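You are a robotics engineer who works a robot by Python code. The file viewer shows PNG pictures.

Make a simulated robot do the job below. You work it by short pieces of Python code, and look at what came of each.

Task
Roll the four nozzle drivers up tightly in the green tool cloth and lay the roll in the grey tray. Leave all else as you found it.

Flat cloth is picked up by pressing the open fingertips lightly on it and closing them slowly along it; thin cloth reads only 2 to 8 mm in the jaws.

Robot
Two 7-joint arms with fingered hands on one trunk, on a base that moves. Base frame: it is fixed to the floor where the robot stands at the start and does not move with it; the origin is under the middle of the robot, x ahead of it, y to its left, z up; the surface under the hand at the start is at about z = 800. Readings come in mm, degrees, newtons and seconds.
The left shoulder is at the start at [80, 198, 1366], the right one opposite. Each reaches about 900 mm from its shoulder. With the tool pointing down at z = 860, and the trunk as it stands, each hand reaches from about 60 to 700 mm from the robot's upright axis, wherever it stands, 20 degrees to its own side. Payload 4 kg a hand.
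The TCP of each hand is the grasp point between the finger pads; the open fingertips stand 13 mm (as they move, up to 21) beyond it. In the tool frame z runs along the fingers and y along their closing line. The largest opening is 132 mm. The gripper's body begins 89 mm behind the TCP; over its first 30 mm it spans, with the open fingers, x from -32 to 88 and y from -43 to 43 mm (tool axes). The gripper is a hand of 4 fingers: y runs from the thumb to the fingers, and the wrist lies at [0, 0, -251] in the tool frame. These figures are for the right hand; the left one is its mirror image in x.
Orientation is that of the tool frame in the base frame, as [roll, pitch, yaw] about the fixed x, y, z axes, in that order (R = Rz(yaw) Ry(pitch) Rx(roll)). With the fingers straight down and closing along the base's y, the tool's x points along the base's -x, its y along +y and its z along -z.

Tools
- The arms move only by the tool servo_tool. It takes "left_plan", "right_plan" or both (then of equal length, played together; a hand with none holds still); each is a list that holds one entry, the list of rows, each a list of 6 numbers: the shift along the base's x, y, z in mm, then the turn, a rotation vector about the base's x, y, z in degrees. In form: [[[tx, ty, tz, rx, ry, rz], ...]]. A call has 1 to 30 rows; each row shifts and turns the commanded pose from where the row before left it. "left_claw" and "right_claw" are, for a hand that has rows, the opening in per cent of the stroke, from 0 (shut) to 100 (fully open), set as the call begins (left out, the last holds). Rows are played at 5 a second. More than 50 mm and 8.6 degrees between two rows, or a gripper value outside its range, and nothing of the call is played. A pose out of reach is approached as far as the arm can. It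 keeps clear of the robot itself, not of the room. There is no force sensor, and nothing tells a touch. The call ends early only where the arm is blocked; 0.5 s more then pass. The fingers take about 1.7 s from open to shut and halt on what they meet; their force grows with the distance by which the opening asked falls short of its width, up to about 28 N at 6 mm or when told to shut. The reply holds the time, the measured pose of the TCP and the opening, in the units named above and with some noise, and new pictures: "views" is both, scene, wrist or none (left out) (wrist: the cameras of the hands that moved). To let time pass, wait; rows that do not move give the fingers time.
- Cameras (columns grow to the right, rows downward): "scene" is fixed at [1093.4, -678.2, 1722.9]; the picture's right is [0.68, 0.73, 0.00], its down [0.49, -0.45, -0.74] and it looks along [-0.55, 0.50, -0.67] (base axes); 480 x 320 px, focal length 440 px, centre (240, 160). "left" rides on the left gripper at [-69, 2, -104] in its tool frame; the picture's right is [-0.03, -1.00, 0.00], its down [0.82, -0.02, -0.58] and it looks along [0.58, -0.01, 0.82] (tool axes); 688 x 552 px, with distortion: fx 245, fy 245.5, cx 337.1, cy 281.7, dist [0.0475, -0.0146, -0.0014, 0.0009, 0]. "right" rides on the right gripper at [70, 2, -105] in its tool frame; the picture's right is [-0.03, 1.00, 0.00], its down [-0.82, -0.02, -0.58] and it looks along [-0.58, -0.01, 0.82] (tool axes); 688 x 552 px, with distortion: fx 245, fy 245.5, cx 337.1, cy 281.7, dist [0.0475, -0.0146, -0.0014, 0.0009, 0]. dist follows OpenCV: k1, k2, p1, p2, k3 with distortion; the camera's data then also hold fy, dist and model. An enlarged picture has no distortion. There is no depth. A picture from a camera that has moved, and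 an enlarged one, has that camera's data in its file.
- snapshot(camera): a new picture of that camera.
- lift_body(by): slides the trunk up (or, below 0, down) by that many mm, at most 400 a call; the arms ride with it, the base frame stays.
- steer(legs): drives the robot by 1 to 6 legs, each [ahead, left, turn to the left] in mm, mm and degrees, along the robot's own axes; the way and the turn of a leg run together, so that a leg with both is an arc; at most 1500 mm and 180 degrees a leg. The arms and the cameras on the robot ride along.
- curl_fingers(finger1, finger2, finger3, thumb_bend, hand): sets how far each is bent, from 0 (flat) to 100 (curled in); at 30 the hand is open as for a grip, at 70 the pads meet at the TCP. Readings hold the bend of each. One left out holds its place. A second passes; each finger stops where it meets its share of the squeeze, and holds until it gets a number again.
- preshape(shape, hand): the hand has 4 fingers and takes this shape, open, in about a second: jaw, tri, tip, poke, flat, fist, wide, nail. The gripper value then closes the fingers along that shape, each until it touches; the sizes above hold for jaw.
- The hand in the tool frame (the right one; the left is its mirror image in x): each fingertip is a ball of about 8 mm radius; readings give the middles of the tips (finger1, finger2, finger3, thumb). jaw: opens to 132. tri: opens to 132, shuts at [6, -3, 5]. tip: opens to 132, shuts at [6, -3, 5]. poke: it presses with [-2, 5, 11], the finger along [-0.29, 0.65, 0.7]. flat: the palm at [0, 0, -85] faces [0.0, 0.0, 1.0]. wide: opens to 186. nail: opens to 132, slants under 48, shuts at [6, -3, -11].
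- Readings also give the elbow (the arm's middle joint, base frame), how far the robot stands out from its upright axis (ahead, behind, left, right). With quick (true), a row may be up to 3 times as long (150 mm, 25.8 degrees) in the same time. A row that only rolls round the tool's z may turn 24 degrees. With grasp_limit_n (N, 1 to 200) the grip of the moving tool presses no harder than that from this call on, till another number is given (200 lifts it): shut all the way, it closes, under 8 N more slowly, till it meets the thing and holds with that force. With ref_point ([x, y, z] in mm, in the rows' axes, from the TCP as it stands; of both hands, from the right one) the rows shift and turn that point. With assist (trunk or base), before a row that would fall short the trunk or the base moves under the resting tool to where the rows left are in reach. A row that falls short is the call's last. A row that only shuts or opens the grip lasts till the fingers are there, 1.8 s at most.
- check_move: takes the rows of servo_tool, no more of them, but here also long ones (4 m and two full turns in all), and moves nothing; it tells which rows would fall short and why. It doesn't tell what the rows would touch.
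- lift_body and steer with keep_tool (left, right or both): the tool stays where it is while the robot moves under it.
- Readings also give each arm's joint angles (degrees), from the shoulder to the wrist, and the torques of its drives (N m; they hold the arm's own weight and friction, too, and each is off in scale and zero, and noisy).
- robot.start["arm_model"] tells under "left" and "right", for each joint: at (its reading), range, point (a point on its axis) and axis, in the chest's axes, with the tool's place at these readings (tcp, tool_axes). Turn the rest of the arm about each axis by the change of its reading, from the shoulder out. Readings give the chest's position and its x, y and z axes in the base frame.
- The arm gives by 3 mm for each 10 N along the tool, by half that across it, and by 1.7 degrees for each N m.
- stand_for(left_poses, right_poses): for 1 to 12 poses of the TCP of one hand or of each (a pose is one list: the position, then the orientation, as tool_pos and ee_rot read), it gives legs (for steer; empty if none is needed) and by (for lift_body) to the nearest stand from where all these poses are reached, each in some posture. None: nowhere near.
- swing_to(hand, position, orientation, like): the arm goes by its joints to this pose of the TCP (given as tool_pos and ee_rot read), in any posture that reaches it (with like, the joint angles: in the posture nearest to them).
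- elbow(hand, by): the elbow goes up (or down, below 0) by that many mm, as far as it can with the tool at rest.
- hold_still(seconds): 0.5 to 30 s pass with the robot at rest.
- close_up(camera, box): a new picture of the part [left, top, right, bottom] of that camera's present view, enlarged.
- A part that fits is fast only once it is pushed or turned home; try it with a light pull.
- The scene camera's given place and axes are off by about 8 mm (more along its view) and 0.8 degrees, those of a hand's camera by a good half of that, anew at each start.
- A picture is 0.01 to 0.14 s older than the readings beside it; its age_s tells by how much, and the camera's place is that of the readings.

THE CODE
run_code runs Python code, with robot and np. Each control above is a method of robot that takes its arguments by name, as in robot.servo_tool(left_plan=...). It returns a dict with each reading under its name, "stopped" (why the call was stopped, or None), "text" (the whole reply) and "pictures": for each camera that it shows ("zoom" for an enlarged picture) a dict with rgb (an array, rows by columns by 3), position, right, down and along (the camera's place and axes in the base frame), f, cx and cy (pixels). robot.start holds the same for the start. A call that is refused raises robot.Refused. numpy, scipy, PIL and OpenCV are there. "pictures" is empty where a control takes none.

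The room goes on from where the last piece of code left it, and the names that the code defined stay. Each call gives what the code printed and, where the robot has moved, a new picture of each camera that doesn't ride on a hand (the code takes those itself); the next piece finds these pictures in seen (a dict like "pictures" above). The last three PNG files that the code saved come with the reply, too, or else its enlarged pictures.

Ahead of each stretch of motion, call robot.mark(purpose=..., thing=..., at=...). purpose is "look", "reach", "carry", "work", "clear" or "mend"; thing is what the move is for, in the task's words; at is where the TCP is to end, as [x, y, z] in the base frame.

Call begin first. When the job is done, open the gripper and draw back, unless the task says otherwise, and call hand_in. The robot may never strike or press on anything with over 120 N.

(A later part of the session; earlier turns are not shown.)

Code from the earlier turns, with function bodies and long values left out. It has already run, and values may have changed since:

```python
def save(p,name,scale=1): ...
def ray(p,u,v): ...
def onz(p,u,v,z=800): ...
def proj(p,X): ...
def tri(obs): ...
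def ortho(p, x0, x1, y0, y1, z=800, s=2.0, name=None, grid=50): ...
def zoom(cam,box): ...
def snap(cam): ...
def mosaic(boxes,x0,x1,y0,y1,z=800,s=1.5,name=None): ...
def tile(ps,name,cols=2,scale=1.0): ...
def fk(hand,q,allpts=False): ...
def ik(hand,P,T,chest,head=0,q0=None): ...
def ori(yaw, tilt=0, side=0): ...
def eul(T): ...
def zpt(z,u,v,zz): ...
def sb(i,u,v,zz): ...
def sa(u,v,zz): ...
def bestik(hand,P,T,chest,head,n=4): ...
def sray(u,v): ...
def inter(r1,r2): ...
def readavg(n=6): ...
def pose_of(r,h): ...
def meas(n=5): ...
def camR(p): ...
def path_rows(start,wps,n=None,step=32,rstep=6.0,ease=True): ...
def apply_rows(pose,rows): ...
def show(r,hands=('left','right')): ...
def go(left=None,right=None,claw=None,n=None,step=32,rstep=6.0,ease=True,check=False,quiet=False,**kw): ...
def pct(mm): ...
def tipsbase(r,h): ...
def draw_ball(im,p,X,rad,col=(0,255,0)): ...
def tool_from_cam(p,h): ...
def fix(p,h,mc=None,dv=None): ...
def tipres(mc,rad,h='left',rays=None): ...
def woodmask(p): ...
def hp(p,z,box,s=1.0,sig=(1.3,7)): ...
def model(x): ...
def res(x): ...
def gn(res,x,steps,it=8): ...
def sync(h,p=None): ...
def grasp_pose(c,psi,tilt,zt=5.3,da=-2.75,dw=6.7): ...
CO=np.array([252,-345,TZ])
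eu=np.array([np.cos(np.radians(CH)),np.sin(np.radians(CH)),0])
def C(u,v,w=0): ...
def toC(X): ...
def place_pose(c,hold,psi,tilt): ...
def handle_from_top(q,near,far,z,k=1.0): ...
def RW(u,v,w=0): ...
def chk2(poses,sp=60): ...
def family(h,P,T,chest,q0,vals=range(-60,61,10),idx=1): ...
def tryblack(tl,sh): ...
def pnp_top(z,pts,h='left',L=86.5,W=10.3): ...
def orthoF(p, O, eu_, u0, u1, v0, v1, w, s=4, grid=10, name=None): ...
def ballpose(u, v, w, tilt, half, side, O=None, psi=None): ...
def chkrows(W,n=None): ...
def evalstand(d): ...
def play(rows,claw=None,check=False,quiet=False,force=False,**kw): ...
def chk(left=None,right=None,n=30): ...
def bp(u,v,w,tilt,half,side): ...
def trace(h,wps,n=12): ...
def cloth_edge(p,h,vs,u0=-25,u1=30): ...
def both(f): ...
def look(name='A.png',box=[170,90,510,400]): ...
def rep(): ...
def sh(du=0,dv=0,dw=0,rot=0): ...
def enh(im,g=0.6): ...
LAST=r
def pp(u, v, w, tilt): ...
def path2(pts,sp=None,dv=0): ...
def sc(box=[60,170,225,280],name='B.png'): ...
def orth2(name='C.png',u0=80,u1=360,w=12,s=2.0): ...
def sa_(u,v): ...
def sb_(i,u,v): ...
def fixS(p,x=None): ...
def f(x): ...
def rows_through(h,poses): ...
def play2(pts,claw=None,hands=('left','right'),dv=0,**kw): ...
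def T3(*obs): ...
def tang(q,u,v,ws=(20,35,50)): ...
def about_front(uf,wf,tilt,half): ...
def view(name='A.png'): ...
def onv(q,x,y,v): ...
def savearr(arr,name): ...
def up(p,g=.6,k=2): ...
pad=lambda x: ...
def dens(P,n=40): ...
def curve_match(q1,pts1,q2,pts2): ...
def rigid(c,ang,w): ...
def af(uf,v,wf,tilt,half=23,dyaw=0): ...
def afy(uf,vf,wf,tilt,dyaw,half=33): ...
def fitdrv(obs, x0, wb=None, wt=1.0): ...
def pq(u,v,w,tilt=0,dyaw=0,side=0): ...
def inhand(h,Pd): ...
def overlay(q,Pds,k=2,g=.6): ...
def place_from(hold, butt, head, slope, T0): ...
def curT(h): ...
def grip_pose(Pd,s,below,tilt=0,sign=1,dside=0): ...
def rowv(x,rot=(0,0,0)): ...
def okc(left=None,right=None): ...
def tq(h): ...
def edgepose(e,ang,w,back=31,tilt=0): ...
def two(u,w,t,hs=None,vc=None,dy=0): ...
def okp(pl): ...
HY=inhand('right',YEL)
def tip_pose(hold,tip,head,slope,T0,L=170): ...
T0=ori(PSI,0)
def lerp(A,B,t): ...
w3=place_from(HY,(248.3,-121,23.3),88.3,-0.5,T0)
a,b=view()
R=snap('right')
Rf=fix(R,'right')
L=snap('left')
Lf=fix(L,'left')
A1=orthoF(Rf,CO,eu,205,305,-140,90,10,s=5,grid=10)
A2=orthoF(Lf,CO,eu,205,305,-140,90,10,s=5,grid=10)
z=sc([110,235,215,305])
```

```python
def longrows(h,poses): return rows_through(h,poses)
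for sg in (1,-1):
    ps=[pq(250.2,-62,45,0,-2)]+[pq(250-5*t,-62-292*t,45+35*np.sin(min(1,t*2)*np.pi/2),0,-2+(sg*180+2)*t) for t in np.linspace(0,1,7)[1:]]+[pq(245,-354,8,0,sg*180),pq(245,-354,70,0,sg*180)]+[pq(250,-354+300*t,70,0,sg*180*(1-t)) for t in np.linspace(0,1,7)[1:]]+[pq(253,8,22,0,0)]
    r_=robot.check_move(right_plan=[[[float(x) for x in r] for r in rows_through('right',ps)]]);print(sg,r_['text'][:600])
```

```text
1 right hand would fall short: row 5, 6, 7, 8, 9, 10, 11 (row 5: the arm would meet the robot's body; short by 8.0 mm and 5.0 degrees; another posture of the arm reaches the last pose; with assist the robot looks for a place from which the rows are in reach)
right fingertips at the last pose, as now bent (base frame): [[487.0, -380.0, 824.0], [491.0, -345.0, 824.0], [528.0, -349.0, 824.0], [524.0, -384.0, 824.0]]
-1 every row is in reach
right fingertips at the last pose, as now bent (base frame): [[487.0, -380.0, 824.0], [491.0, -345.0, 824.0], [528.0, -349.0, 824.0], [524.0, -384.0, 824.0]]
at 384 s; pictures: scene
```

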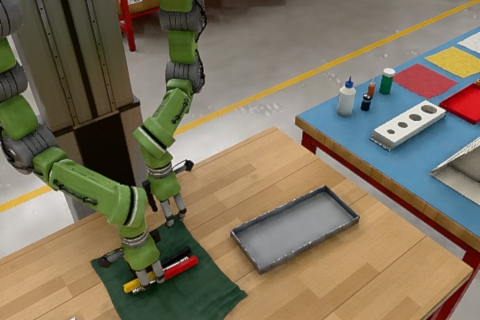

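```python
robot.mark(purpose='reach',thing='blue nozzle driver',at=[float(x) for x in pq(243,-354,8,0,-180)[0]])
n=23
x=np.linspace(0,1,n+1)[1:];e=0.88*x+0.12*(3*x**2-2*x**3)
ps=[pq(250.2,-61.7,19,0,-1.7),pq(250.2,-61.7,29,0,-1.7),pq(250.2,-63,43,0,-1.7)]
for t,xx in zip(e,x):
    s=3*xx**2-2*xx**3;s=0.5*s+0.5*xx
    ps.append(pq(250.2-7.2*s,-63-291*s,43+22*np.sin(xx*np.pi)+2*xx,0,-1.7-178.3*t))
rows=rows_through('right',ps);print(len(rows),np.abs(np.array(rows)).max(0).round(1))
r=play({'right':rows},claw={'right':pct(32)},quiet=True);rep();a,b=view();z=sc([110,235,215,305])
```

```text
26 [ 2.  15.7 14.   1.6  0.2  8.2]
left tcp [141.8  61.7  69.6] cmd [140.   62.   70.2] open 53.0 tips [[108.0, 43.0, 65.0], [108.0, 79.0, 65.0], [177.0, 43.0, 64.0], [176.0, 80.0, 64.0]] tq [2.48, 8.17, 5.51]
right tcp [ 246.2 -353.9   49.9] cmd [ 243.  -354.    50.2] open 32.6 tips [[222.0, -371.0, 44.0], [222.0, -337.0, 45.0], [270.0, -372.0, 44.0], [271.0, -336.0, 44.0]] tq [6.21, 9.44, 5.79]
at 389 s; pictures: scene, A.png, B.png
```

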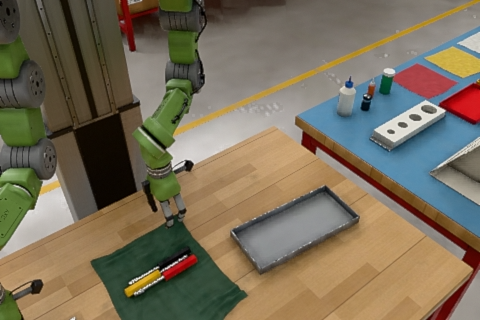

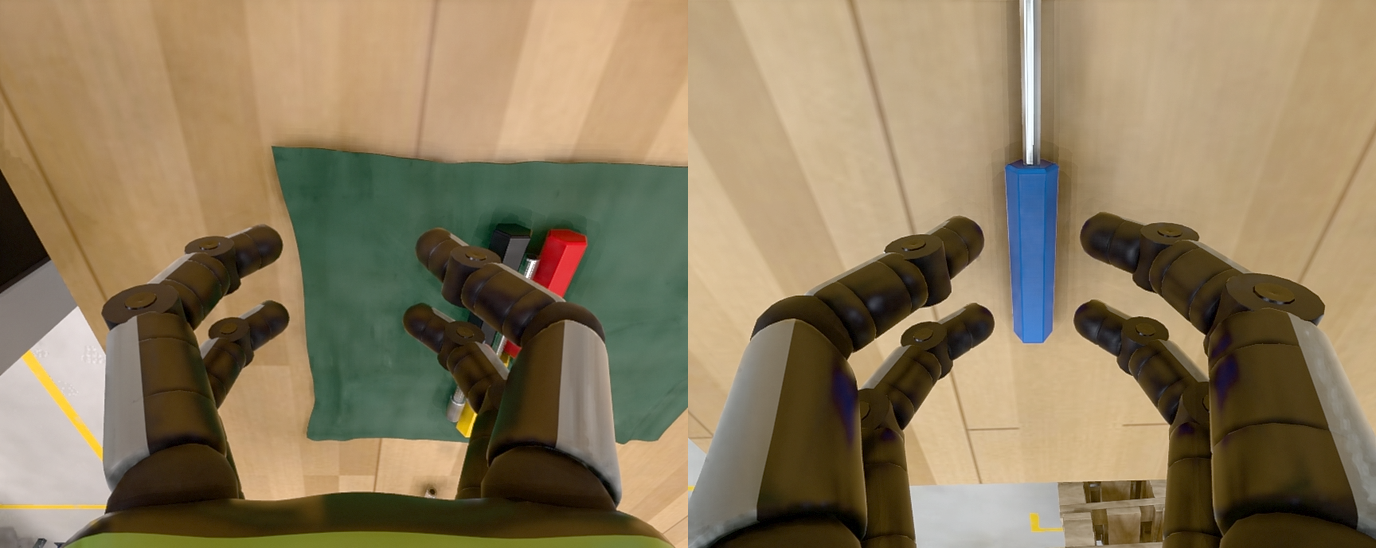

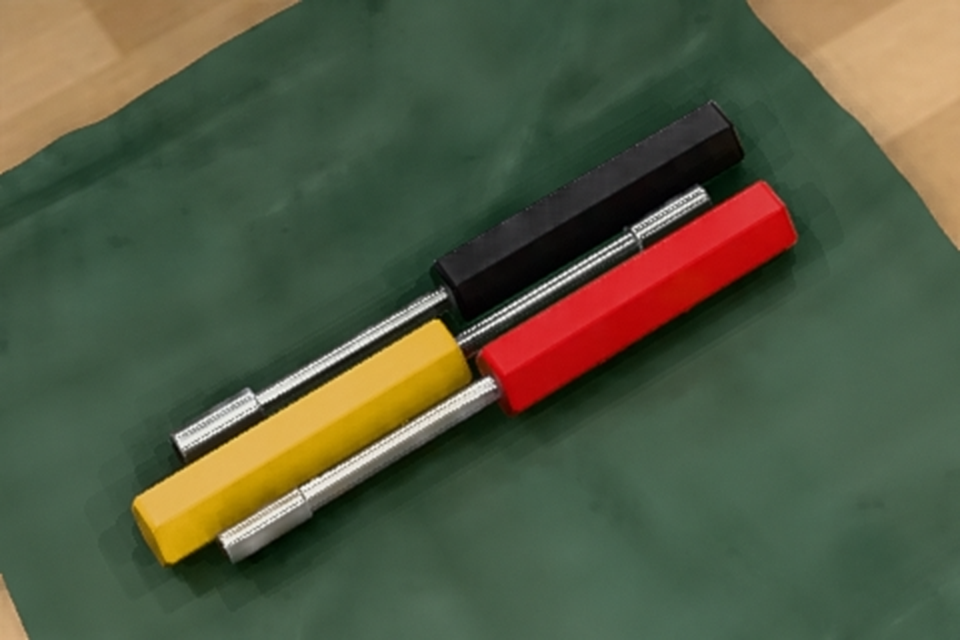

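```python
R=snap('right');Rf=fix(R,'right');L=snap('left');Lf=fix(L,'left');S=fixS(zoom('scene',[110,235,215,305]))
A1=orthoF(Rf,CO,eu,215,275,-440,-210,9.5,s=5,grid=10);A2=orthoF(S,CO,eu,210,300,-140,90,10.5,s=5,grid=10);A3=orthoF(Lf,CO,eu,210,300,-140,90,10.5,s=5,grid=10)
savearr(np.vstack([A1,A2,A3]),'C.png');print(toC(Rf['position']))
```

```text
[ 245.42221596 -288.58975958  151.02944842]
at 389 s; pictures: C.png
```

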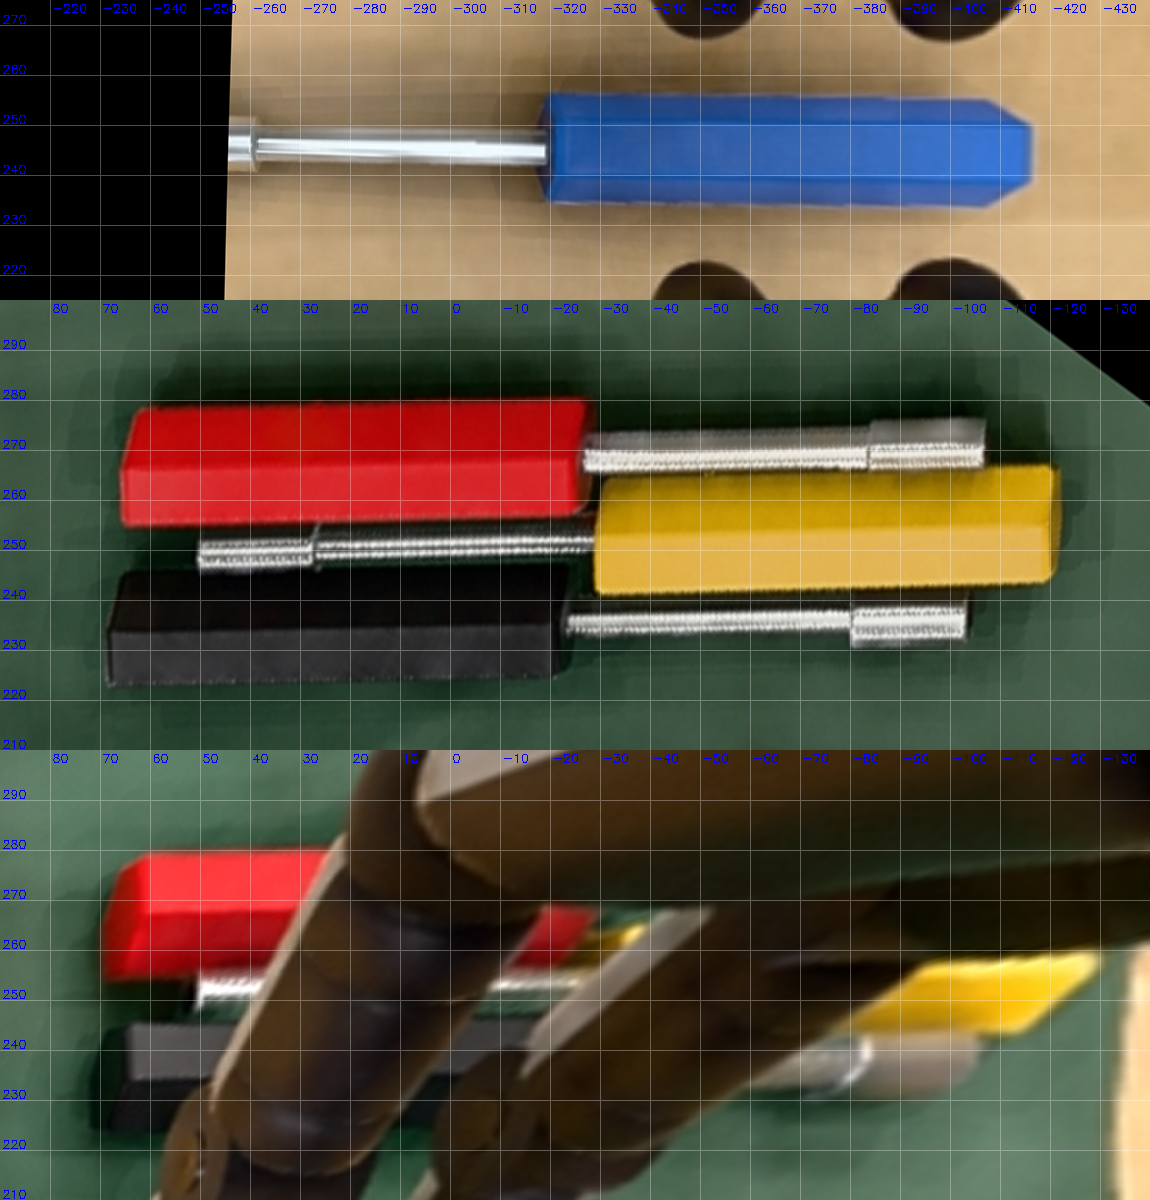

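```python
g=pq(241.7,-348.5,7.4,0,-180.6)
r=go(right=[g],n=4,claw={'right':pct(27)},quiet=True);rep()
r=play({'right':[[0]*6]*3},claw={'right':pct(12.5)},quiet=True,grasp_limit_n=15);rep();a,b=view()
```

```text
left tcp [141.7  62.   69.7] cmd [140.   62.   70.2] open 53.0 tips [[108.0, 44.0, 65.0], [108.0, 80.0, 65.0], [177.0, 44.0, 65.0], [176.0, 81.0, 64.0]] tq [2.6, 8.13, 5.71]
right tcp [ 244.  -347.    15.2] cmd [ 241.7 -348.5   12.6] open 25.5 tips [[223.0, -365.0, 10.0], [222.0, -329.0, 9.0], [265.0, -330.0, 10.0], [265.0, -365.0, 9.0]] tq [6.16, 7.82, 4.63]
left tcp [141.8  61.8  69.6] cmd [140.   62.   70.2] open 53.0 tips [[108.0, 43.0, 65.0], [108.0, 80.0, 65.0], [177.0, 44.0, 64.0], [176.0, 80.0, 64.0]] tq [2.2, 8.53, 5.74]
right tcp [ 244.6 -348.7   13.6] cmd [ 241.7 -348.5   12.6] open 18.6 tips [[229.0, -366.0, 10.0], [229.0, -331.0, 10.0], [260.0, -366.0, 10.0], [262.0, -331.0, 9.0]] tq [7.48, 8.42, 5.27]
at 392 s; pictures: scene, A.png
```

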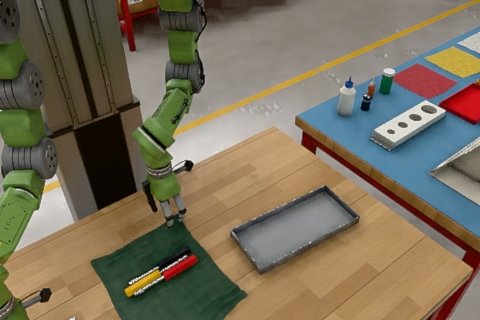

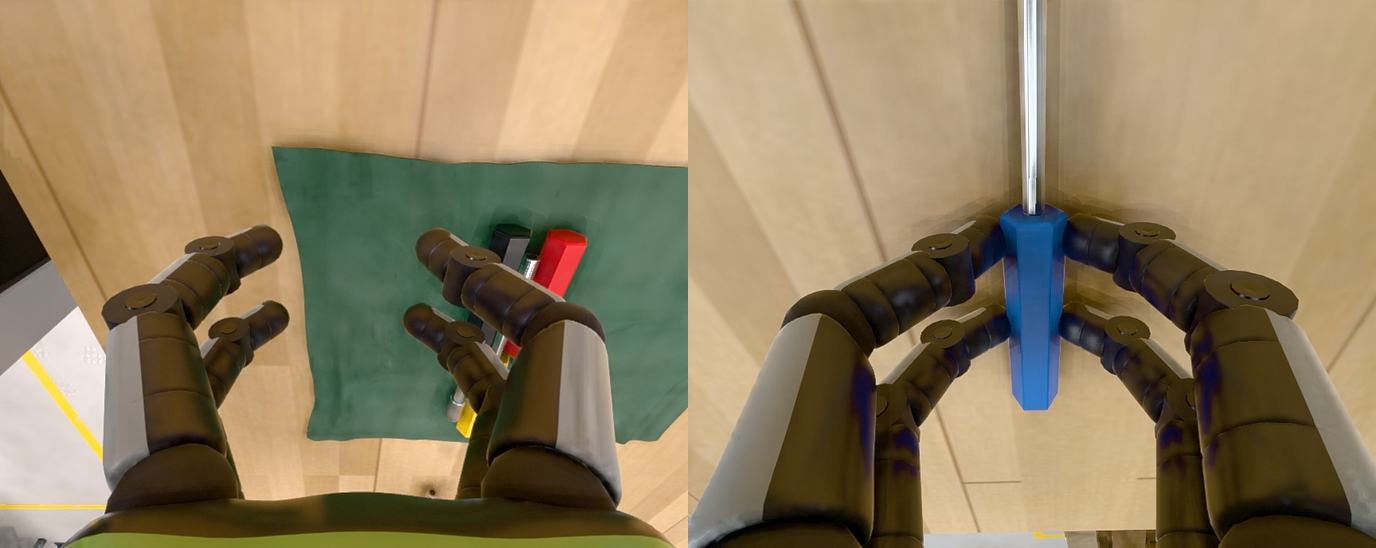

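```python
robot.mark(purpose='carry',thing='blue nozzle driver',at=[float(x) for x in pq(248,4,30,0,0)[0]])
r=play({'right':rows_through('right',[pq(241.7,-348.5,13,0,-180.6),pq(241.7,-348.5,24,0,-180.6)])},quiet=True);rep()
ok=LAST['right_opening'] if 'right_opening' in LAST else [v for k,v in LAST.items() if 'open' in k]
print(ok);a,b=view()
```

```text
left tcp [141.8  61.8  69.6] cmd [140.   62.   70.2] open 53.0 tips [[108.0, 44.0, 65.0], [108.0, 80.0, 65.0], [177.0, 43.0, 65.0], [176.0, 80.0, 64.0]] tq [1.89, 8.0, 5.59]
right tcp [ 244.  -349.2   30.1] cmd [ 241.7 -348.5   29.2] open 18.4 tips [[228.0, -367.0, 26.0], [229.0, -331.0, 26.0], [260.0, -367.0, 27.0], [261.0, -331.0, 26.0]] tq [7.19, 9.61, 5.21]
18.4
at 393 s; pictures: scene, A.png
```

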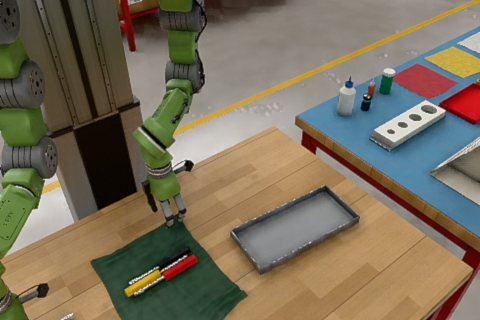

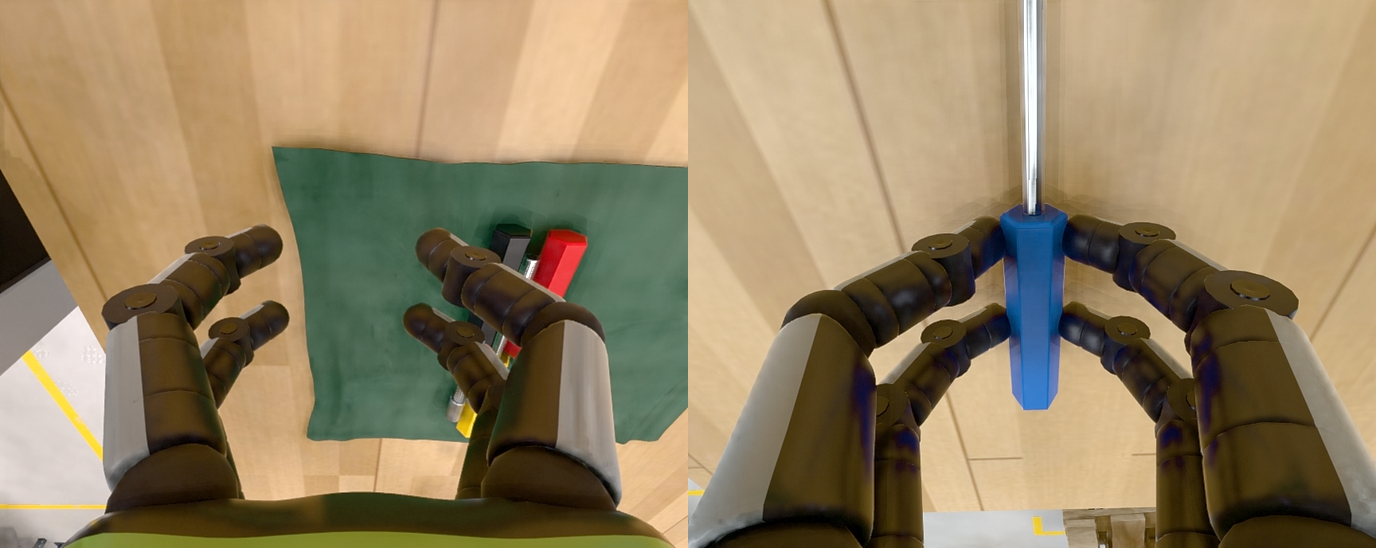

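```python
n=25
x=np.linspace(0,1,n+1)[1:];e=0.88*x+0.12*(3*x**2-2*x**3)
ps=[]
for t,xx in zip(e,x):
    s=3*xx**2-2*xx**3;s=0.5*s+0.5*xx
    ps.append(pq(241.7+6.3*s+15*np.sin(xx*np.pi),-348.5+353.5*s,24+18*xx+32*np.sin(xx*np.pi)**0.7 if xx<1 else 42,0,-180.6+181.9*t))
rows=rows_through('right',ps);print(len(rows),np.abs(np.array(rows)).max(0).round(1))
r=play({'right':rows},quiet=True);rep();a,b=view();z=sc([110,225,215,295])
```

```text
25 [ 3.2 17.5  8.2  0.   0.   7.7]
left tcp [142.  63.  69.] cmd [140.   62.   70.2] open 53.0 tips [[109.0, 45.0, 64.0], [108.0, 81.0, 65.0], [177.0, 45.0, 64.0], [176.0, 82.0, 64.0]] tq [2.21, 8.35, 5.56]
right tcp [250.8   4.2  49.2] cmd [248.    5.   47.2] open 18.3 tips [[234.0, 21.0, 46.0], [235.0, -14.0, 45.0], [267.0, -13.0, 46.0], [265.0, 22.0, 46.0]] tq [6.35, 9.31, 5.97]
at 398 s; pictures: scene, A.png, B.png
```

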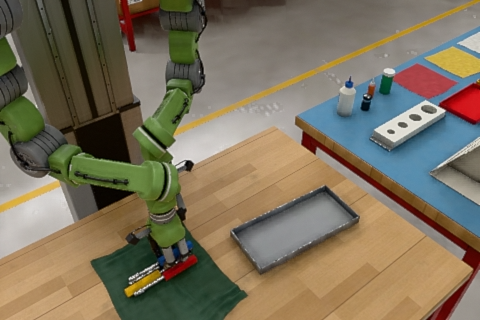

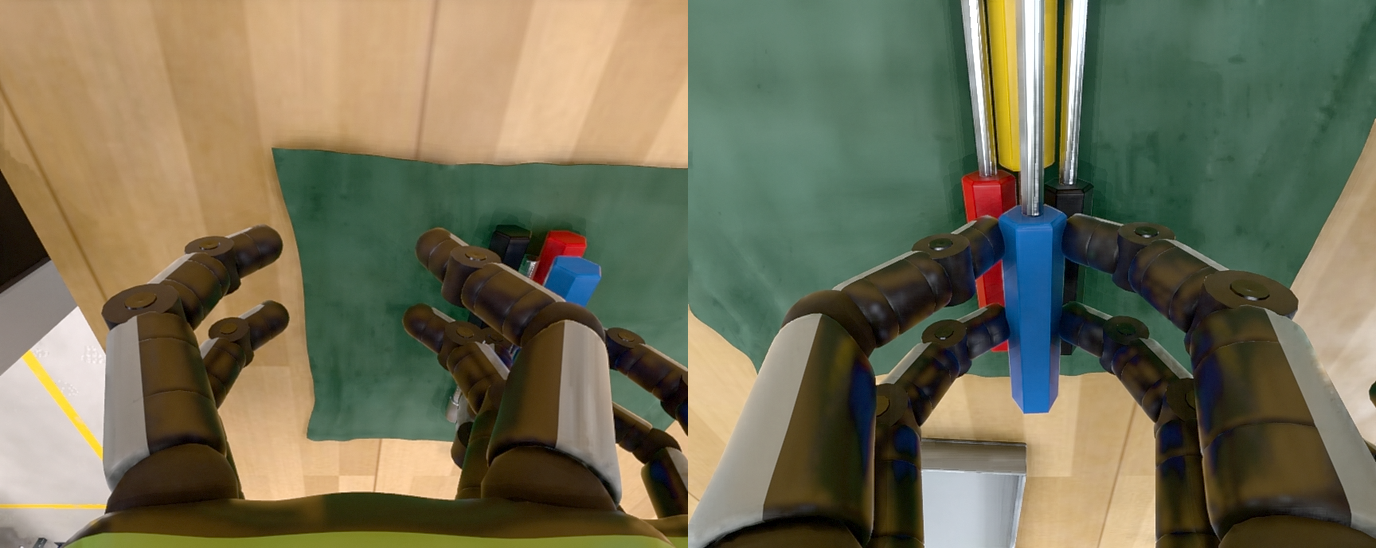

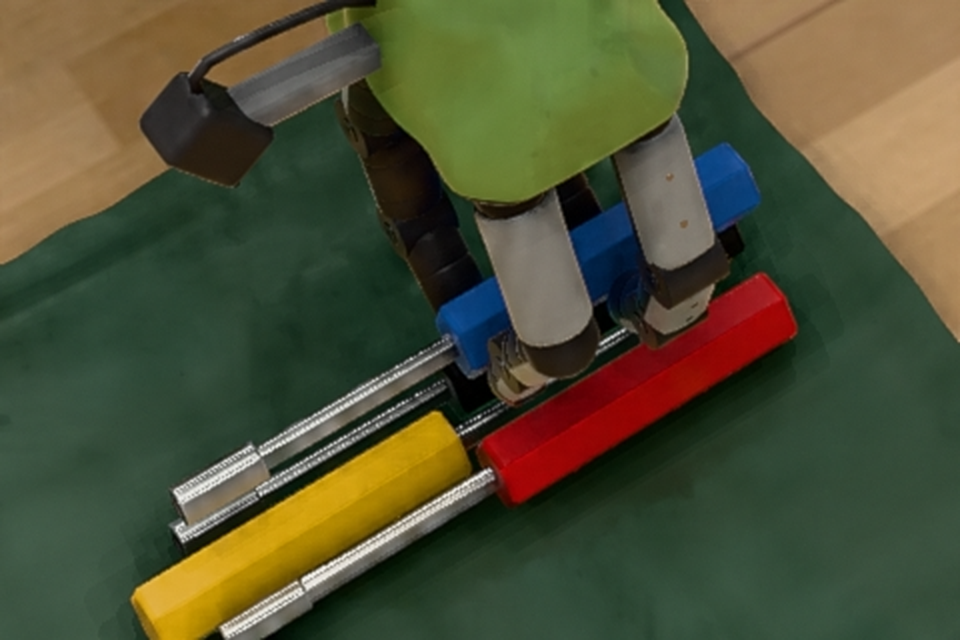

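```python
r=go(right=[pq(249.6,6,27.0,0,1.3)],n=3,quiet=True);rep()
print(np.round([toC(np.array(p)) for p in LAST['right_fingertips']],1) if 'right_fingertips' in LAST else [k for k in LAST if 'tip' in k])
a,b=view();z=sc([110,225,215,295])
```

```text
left tcp [142.   62.9  69. ] cmd [140.   62.   70.2] open 53.0 tips [[109.0, 45.0, 64.0], [108.0, 81.0, 65.0], [177.0, 45.0, 64.0], [176.0, 81.0, 64.0]] tq [1.84, 8.33, 5.57]
right tcp [253.1   7.   34.5] cmd [249.6   6.   32.2] open 18.3 tips [[237.0, -11.0, 30.0], [237.0, 24.0, 31.0], [269.0, -10.0, 31.0], [267.0, 25.0, 31.0]] tq [6.75, 9.61, 5.85]
[[-270.4  334.7 -796. ]
 [-305.6  330.8 -796.7]
 [-302.7  300.3 -796.6]
 [-267.5  303.4 -796.5]]
at 399 s; pictures: scene, A.png, B.png
```

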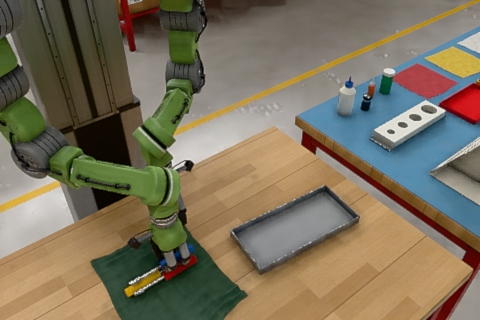

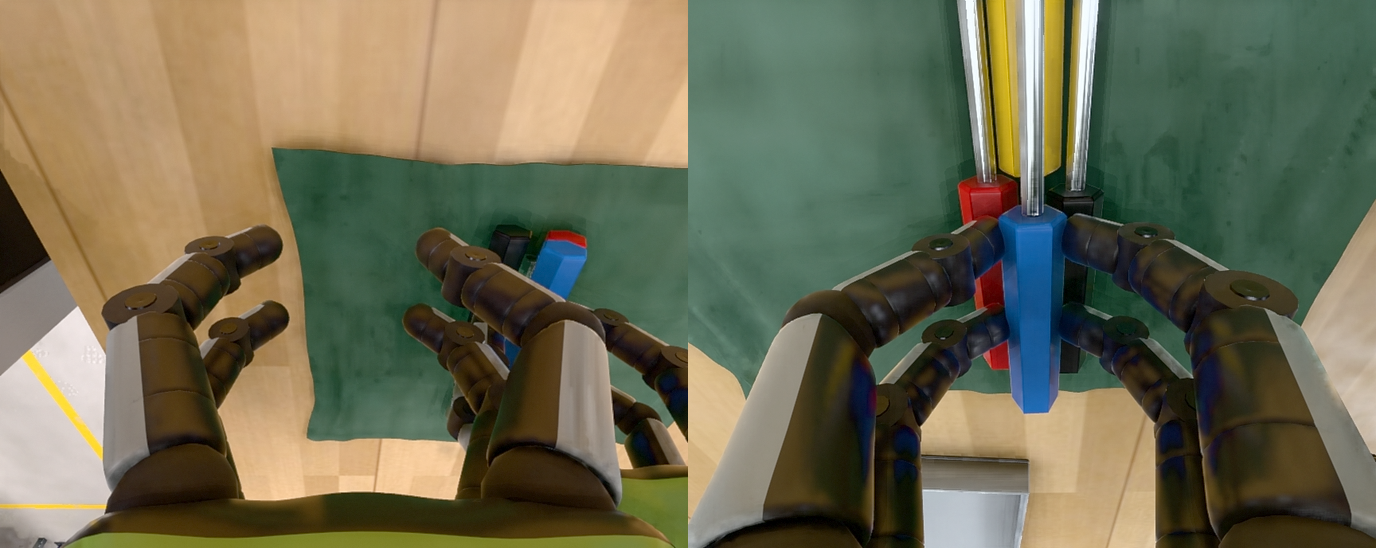

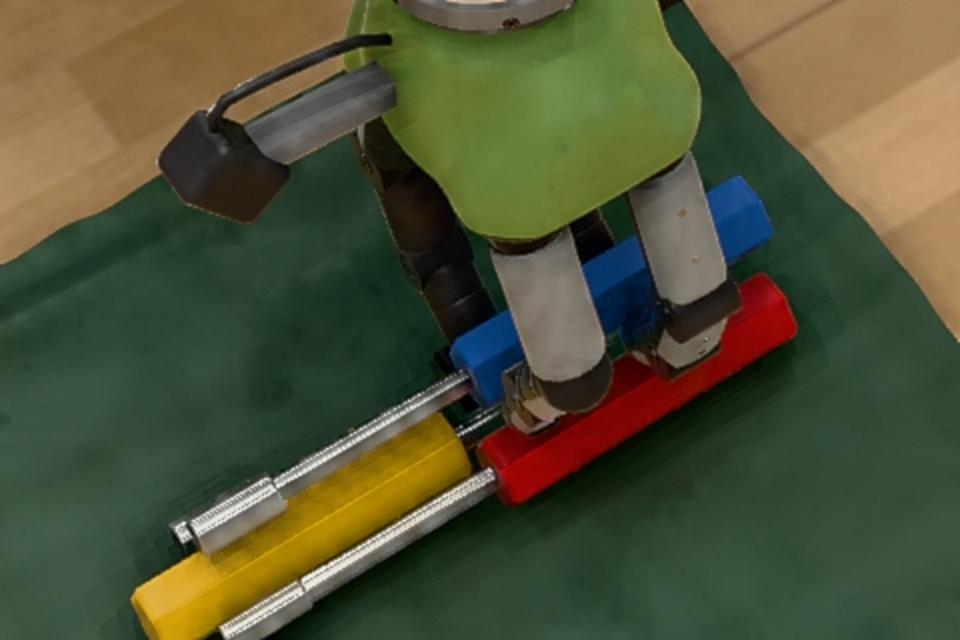

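```python
r=play({'right':[sh(0,0,-0.6),[0]*6,[0]*6]},claw={'right':pct(24)},quiet=True);rep();a,b=view();z=sc([110,225,215,295])
```

```text
left tcp [142.   62.9  69. ] cmd [140.   62.   70.2] open 53.0 tips [[109.0, 45.0, 64.0], [108.0, 81.0, 65.0], [177.0, 45.0, 64.0], [176.0, 81.0, 64.0]] tq [2.42, 8.24, 5.89]
right tcp [252.8   4.6  34.8] cmd [249.6   6.   31.6] open 23.1 tips [[234.0, -14.0, 30.0], [234.0, 22.0, 29.0], [272.0, -12.0, 31.0], [272.0, 24.0, 30.0]] tq [6.18, 9.57, 5.37]
at 401 s; pictures: scene, A.png, B.png
```

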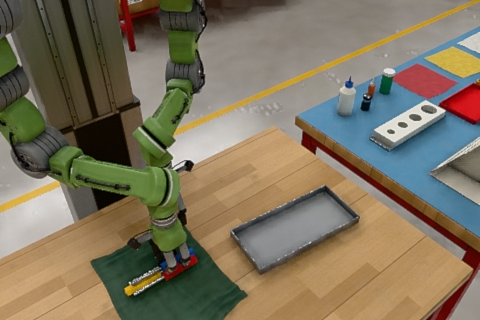

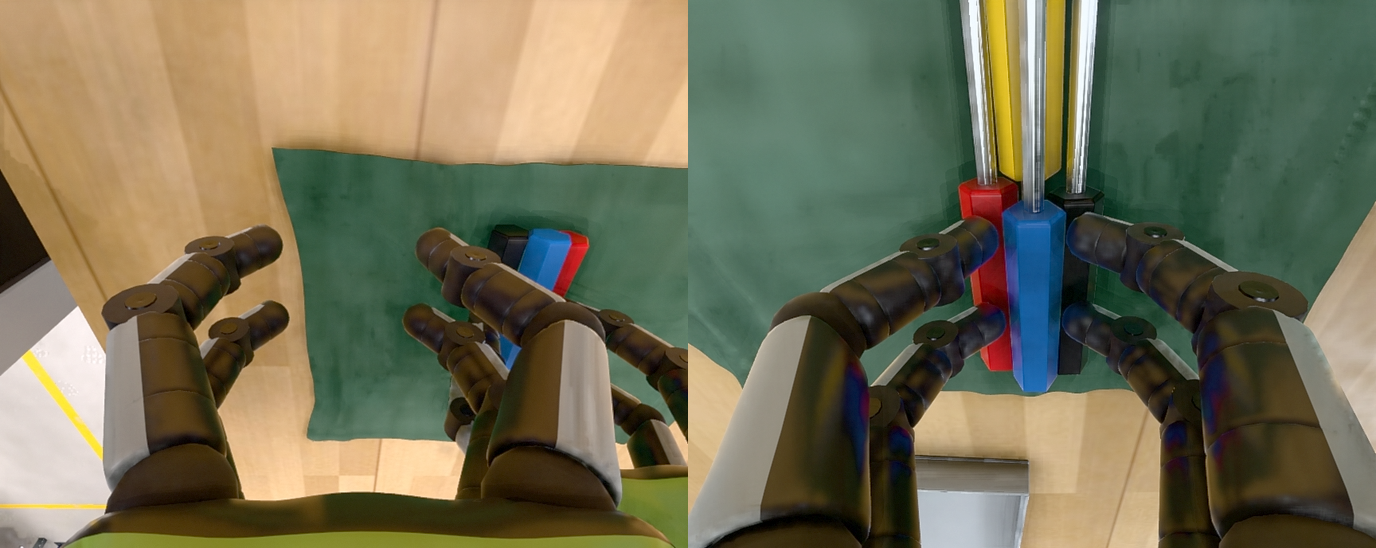

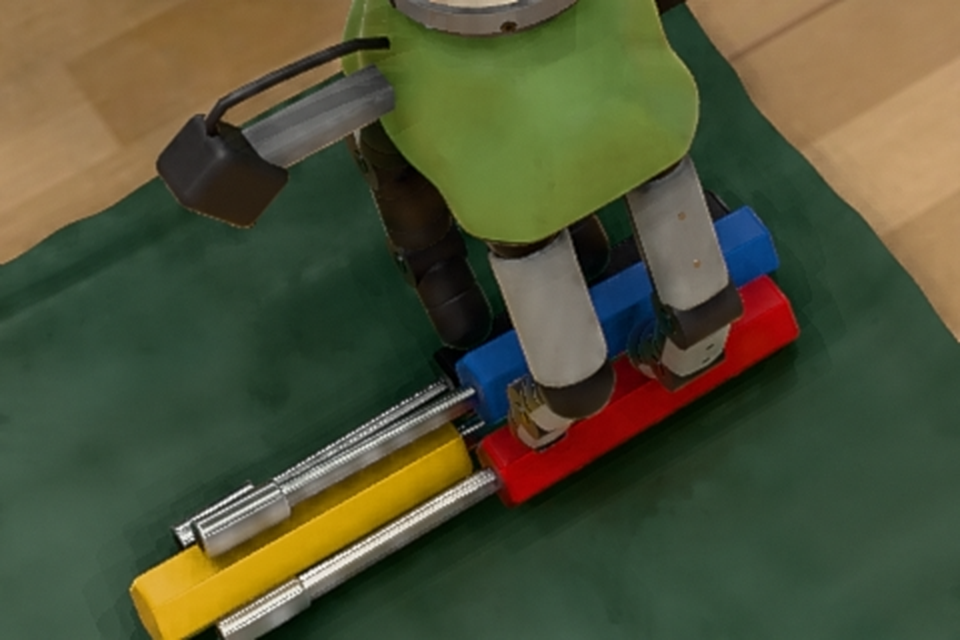

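```python
robot.mark(purpose='reach',thing='near edge of the green tool cloth',at=[float(x) for x in pq(143,-107,7)[0]])
r=go(right=[pq(249.6,6,45,0,1.3),pq(243,-12,66,0,1),pq(190,-85,66,0,0),pq(143,-107,48,0,0)],claw={'right':pct(38)},quiet=True,step=28);rep()
L=snap('left');R=snap('right');Lf=fix(L,'left');Rf=fix(R,'right');S=fixS(zoom('scene',[80,205,260,320]))
savearr(np.vstack([orthoF(q,CO,eu,85,300,-175,125,1,s=3,grid=20) for q in (Lf,Rf,S)]),'C.png')
```

```text
left tcp [140.1  60.6  70.1] cmd [140.   62.   70.2] open 53.0 tips [[107.0, 42.0, 66.0], [107.0, 78.0, 66.0], [175.0, 42.0, 65.0], [174.0, 79.0, 65.0]] tq [2.2, 8.21, 5.95]
right tcp [ 144.6 -109.6   53.3] cmd [ 143.  -107.    53.2] open 37.6 tips [[118.0, -127.0, 49.0], [118.0, -91.0, 49.0], [172.0, -128.0, 48.0], [172.0, -91.0, 48.0]] tq [-1.19, 6.58, 5.22]
at 403 s; pictures: scene, C.png
```

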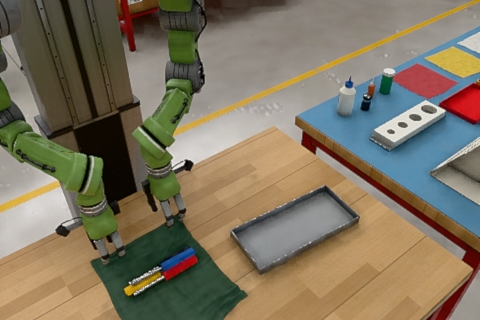

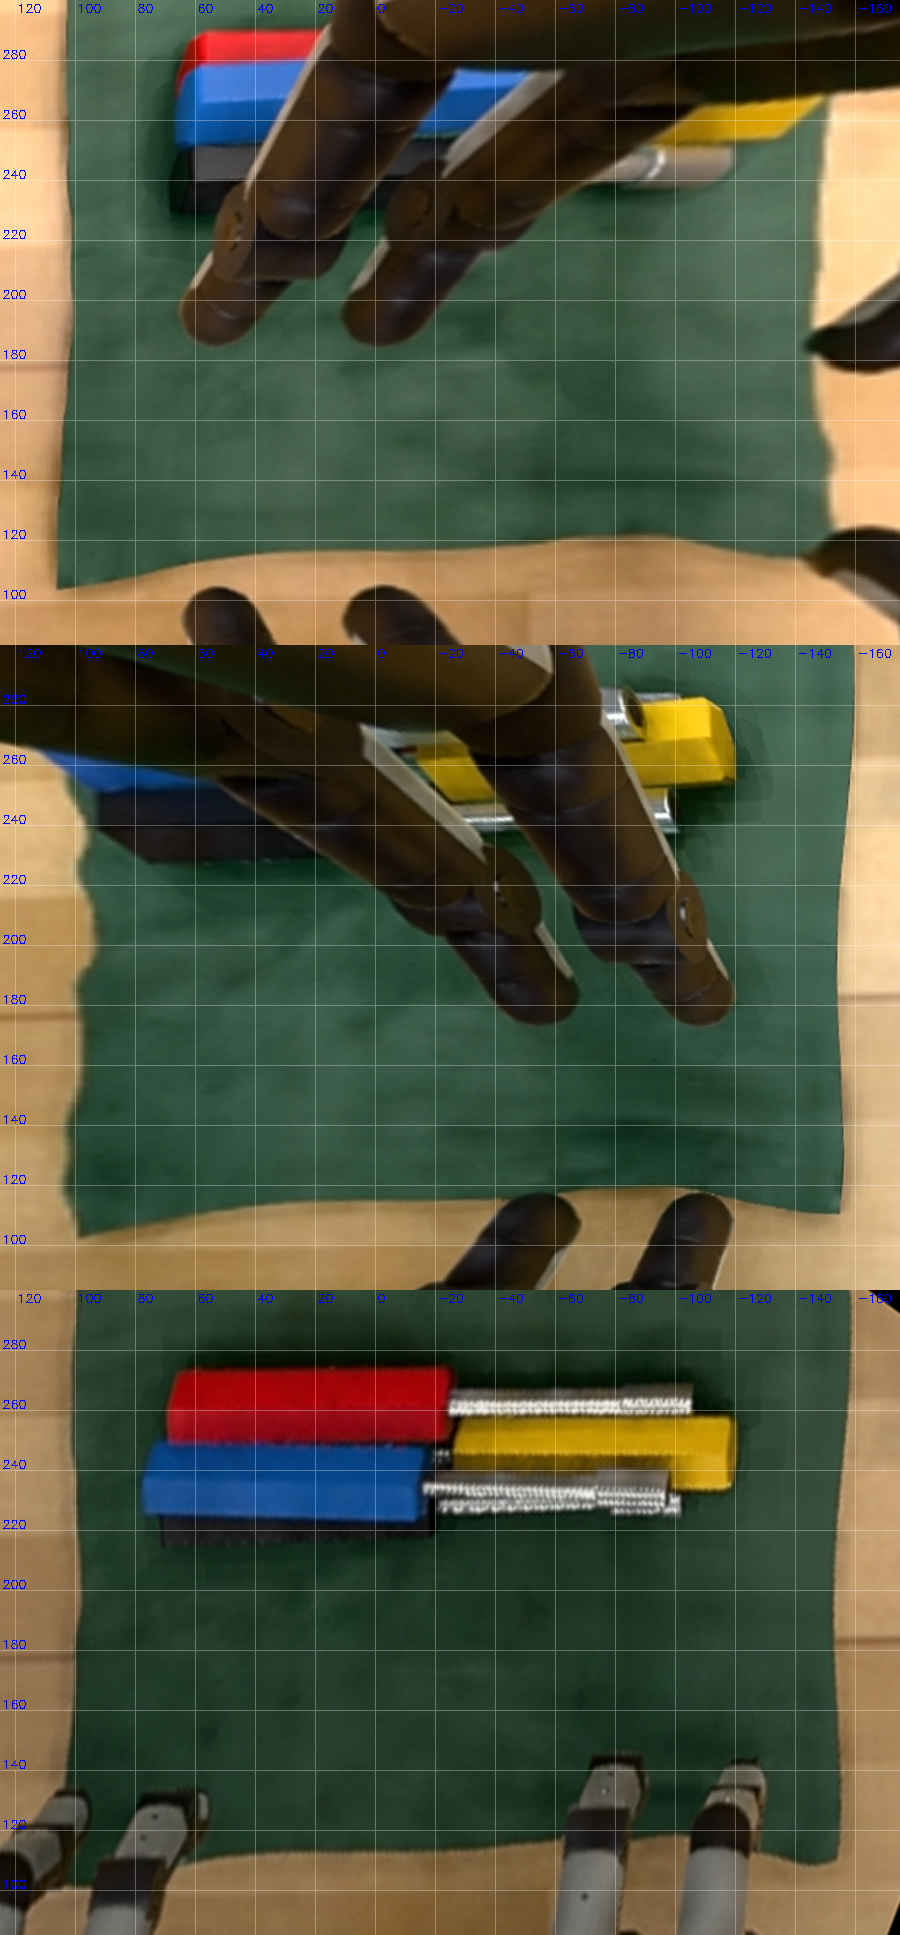

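```python
DY=1.0
gl=pq(145.5,53,7,0,DY);gr=pq(148,-106,7,0,DY)
r=go(left=[pq(145.5,54,22,0,DY),gl],right=[pq(148,-106,20,0,DY),gr],claw={'left':pct(37),'right':pct(37.6)},n=6,quiet=True);rep();a,b=view()
```

```text
left tcp [145.9  50.8  14.2] cmd [145.5  53.   12.2] open 36.4 tips [[121.0, 32.0, 9.0], [119.0, 69.0, 9.0], [172.0, 34.0, 9.0], [172.0, 69.0, 9.0]] tq [1.71, 5.22, 2.83]
right tcp [ 150.6 -107.7   14.3] cmd [ 148.  -106.    12.2] open 37.9 tips [[124.0, -125.0, 10.0], [123.0, -90.0, 10.0], [178.0, -125.0, 9.0], [177.0, -89.0, 9.0]] tq [-1.32, 5.85, 4.87]
at 405 s; pictures: scene, A.png
```

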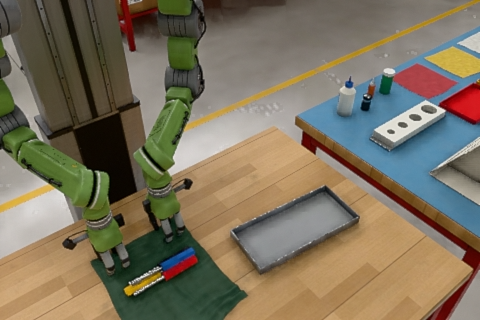

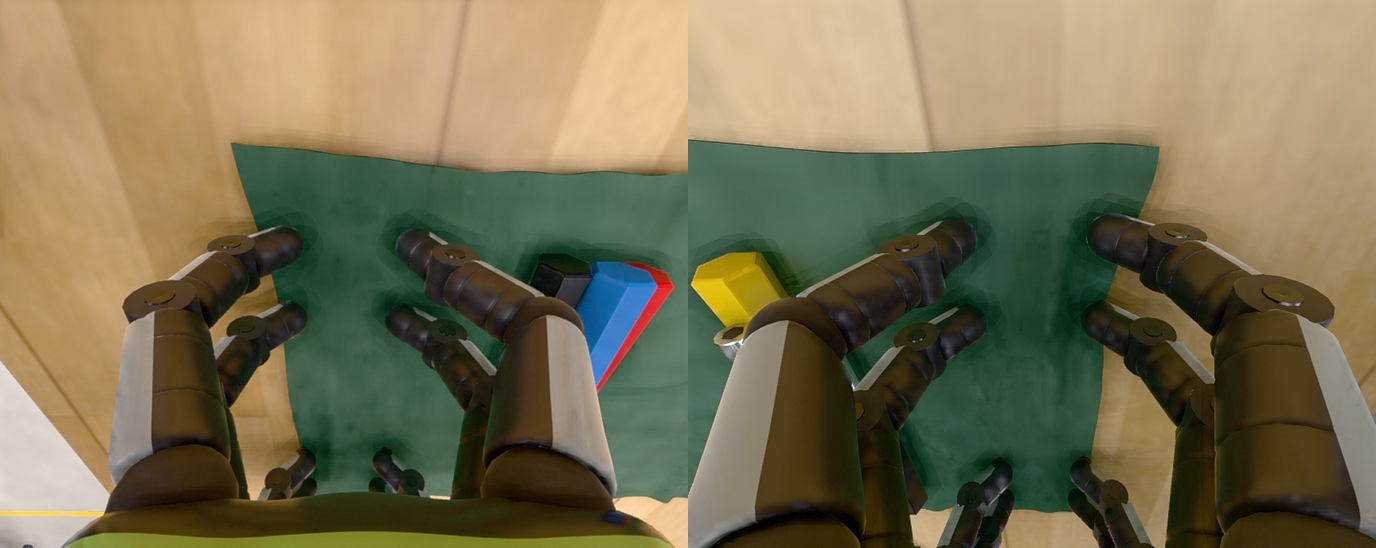

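```python
robot.mark(purpose='work',thing='green tool cloth: fold the near edge over the drivers',at=[float(x) for x in pq(280,-106,38,42)[0]])
rows=[sh(6),sh(5),sh(4),sh(2),sh(0),sh(0)]
r=play({'left':rows,'right':rows},claw={'left':0,'right':0},quiet=True,grasp_limit_n=14);rep();a,b=view();z=sc([80,205,230,305])
```

```text
left tcp [165.3  52.8  16. ] cmd [162.5  53.   12.2] open 0.0 tips [[155.0, 34.0, 11.0], [155.0, 71.0, 10.0], [172.0, 35.0, 11.0], [169.0, 70.0, 10.0]] tq [1.21, 5.7, 2.91]
right tcp [ 169.2 -106.6   14.7] cmd [ 165.  -106.    12.2] open 0.0 tips [[159.0, -125.0, 9.0], [159.0, -89.0, 9.0], [175.0, -125.0, 8.0], [177.0, -88.0, 10.0]] tq [-1.67, 5.53, 4.16]
at 407 s; pictures: scene, A.png, B.png
```

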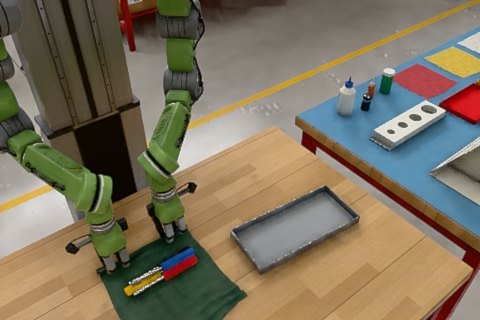

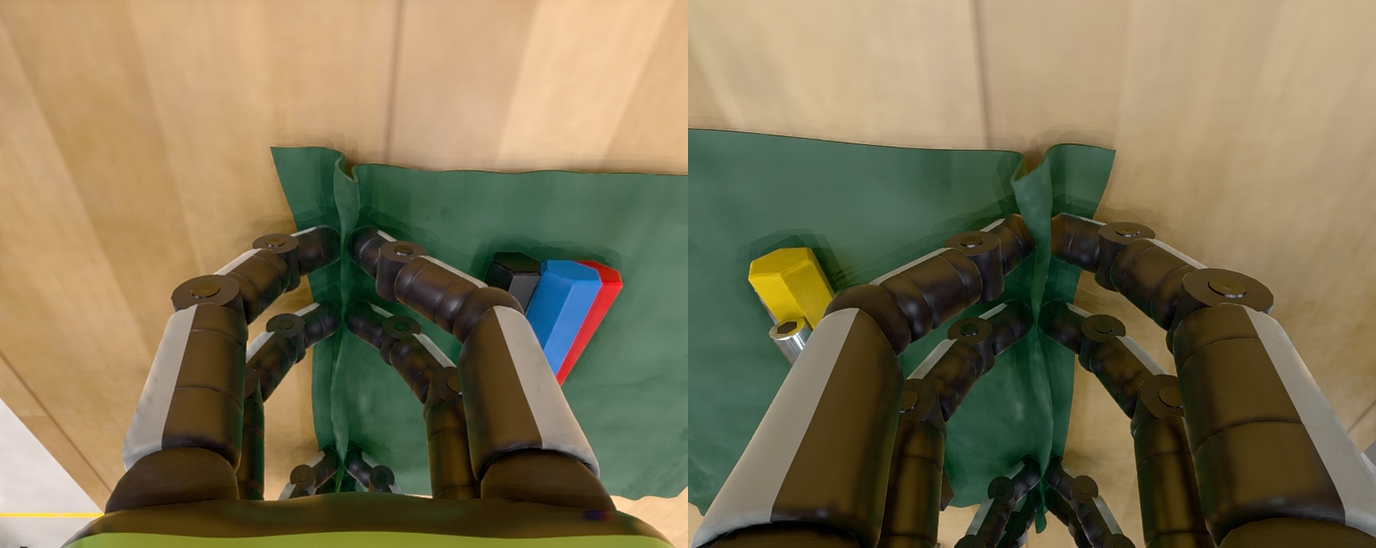

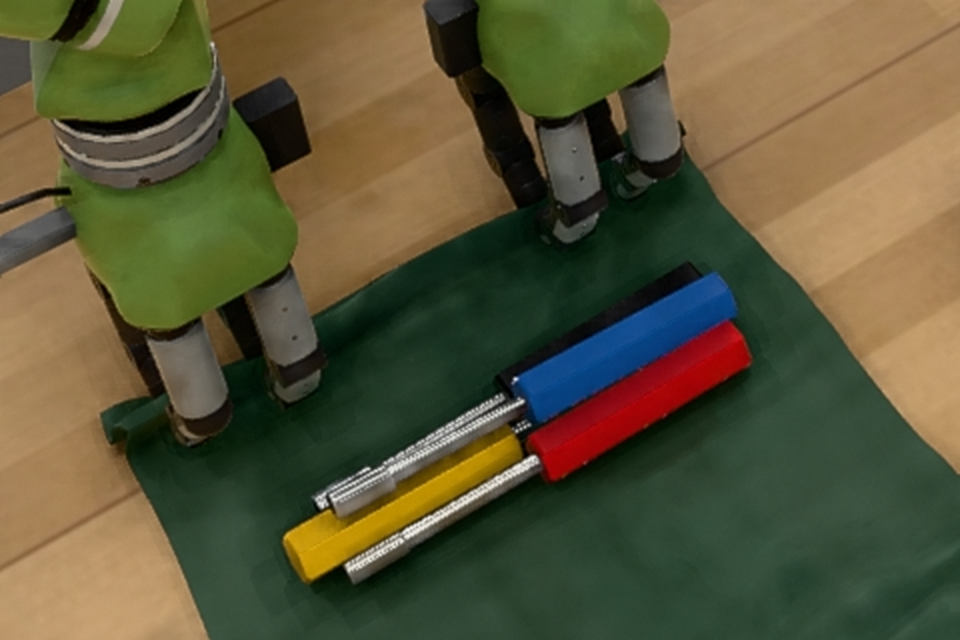

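```python
def flap(pts,dl=-2,dr=-3.5,vl=53,vr=-106,dy=DY):
    return {'left':rows_through('left',[pq(u+dl,vl,w,t,dy) for u,w,t,e in pts]),'right':rows_through('right',[pq(u+dr+e,vr,w,t,dy) for u,w,t,e in pts])}
pts=[(166,14,0,3),(170,28,1,3),(180,44,4,3),(197,58,10,3),(218,65,17,3),(238,63,24,3),(250,58,29,3)]
full=pts+[(260,51,35,4),(268,43,41,5),(273,38,45,6)]
rw=flap(full);print(robot.check_move(**{h+'_plan':[[[float(v) for v in r] for r in rs]] for h,rs in rw.items()})['text'][:400])
r=play(flap(pts),quiet=True);rep();a,b=view();z=sc([100,205,230,305])
```

```text
every row is in reach
left fingertips at the last pose, as now bent (base frame): [[523.0, -302.0, 844.0], [520.0, -338.0, 843.0], [531.0, -339.0, 833.0], [534.0, -303.0, 833.0]]
right fingertips at the last pose, as now bent (base frame): [[509.0, -498.0, 848.0], [512.0, -462.0, 845.0], [524.0, -463.0, 833.0], [520.0, -499.0, 835.0]]
left tcp [253.3  52.7  63. ] cmd [250.5  53.   62.5] open 0.0 tips [[244.0, 34.0, 63.0], [241.0, 71.0, 62.0], [254.0, 70.0, 55.0], [256.0, 35.0, 56.0]] tq [11.18, 11.48, 5.05]
right tcp [ 255.6 -105.9   63.3] cmd [ 252.  -106.    62.5] open 0.0 tips [[245.0, -124.0, 64.0], [245.0, -88.0, 63.0], [258.0, -124.0, 56.0], [259.0, -88.0, 55.0]] tq [9.11, 11.56, 5.04]
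at 412 s; pictures: scene, A.png, B.png
```

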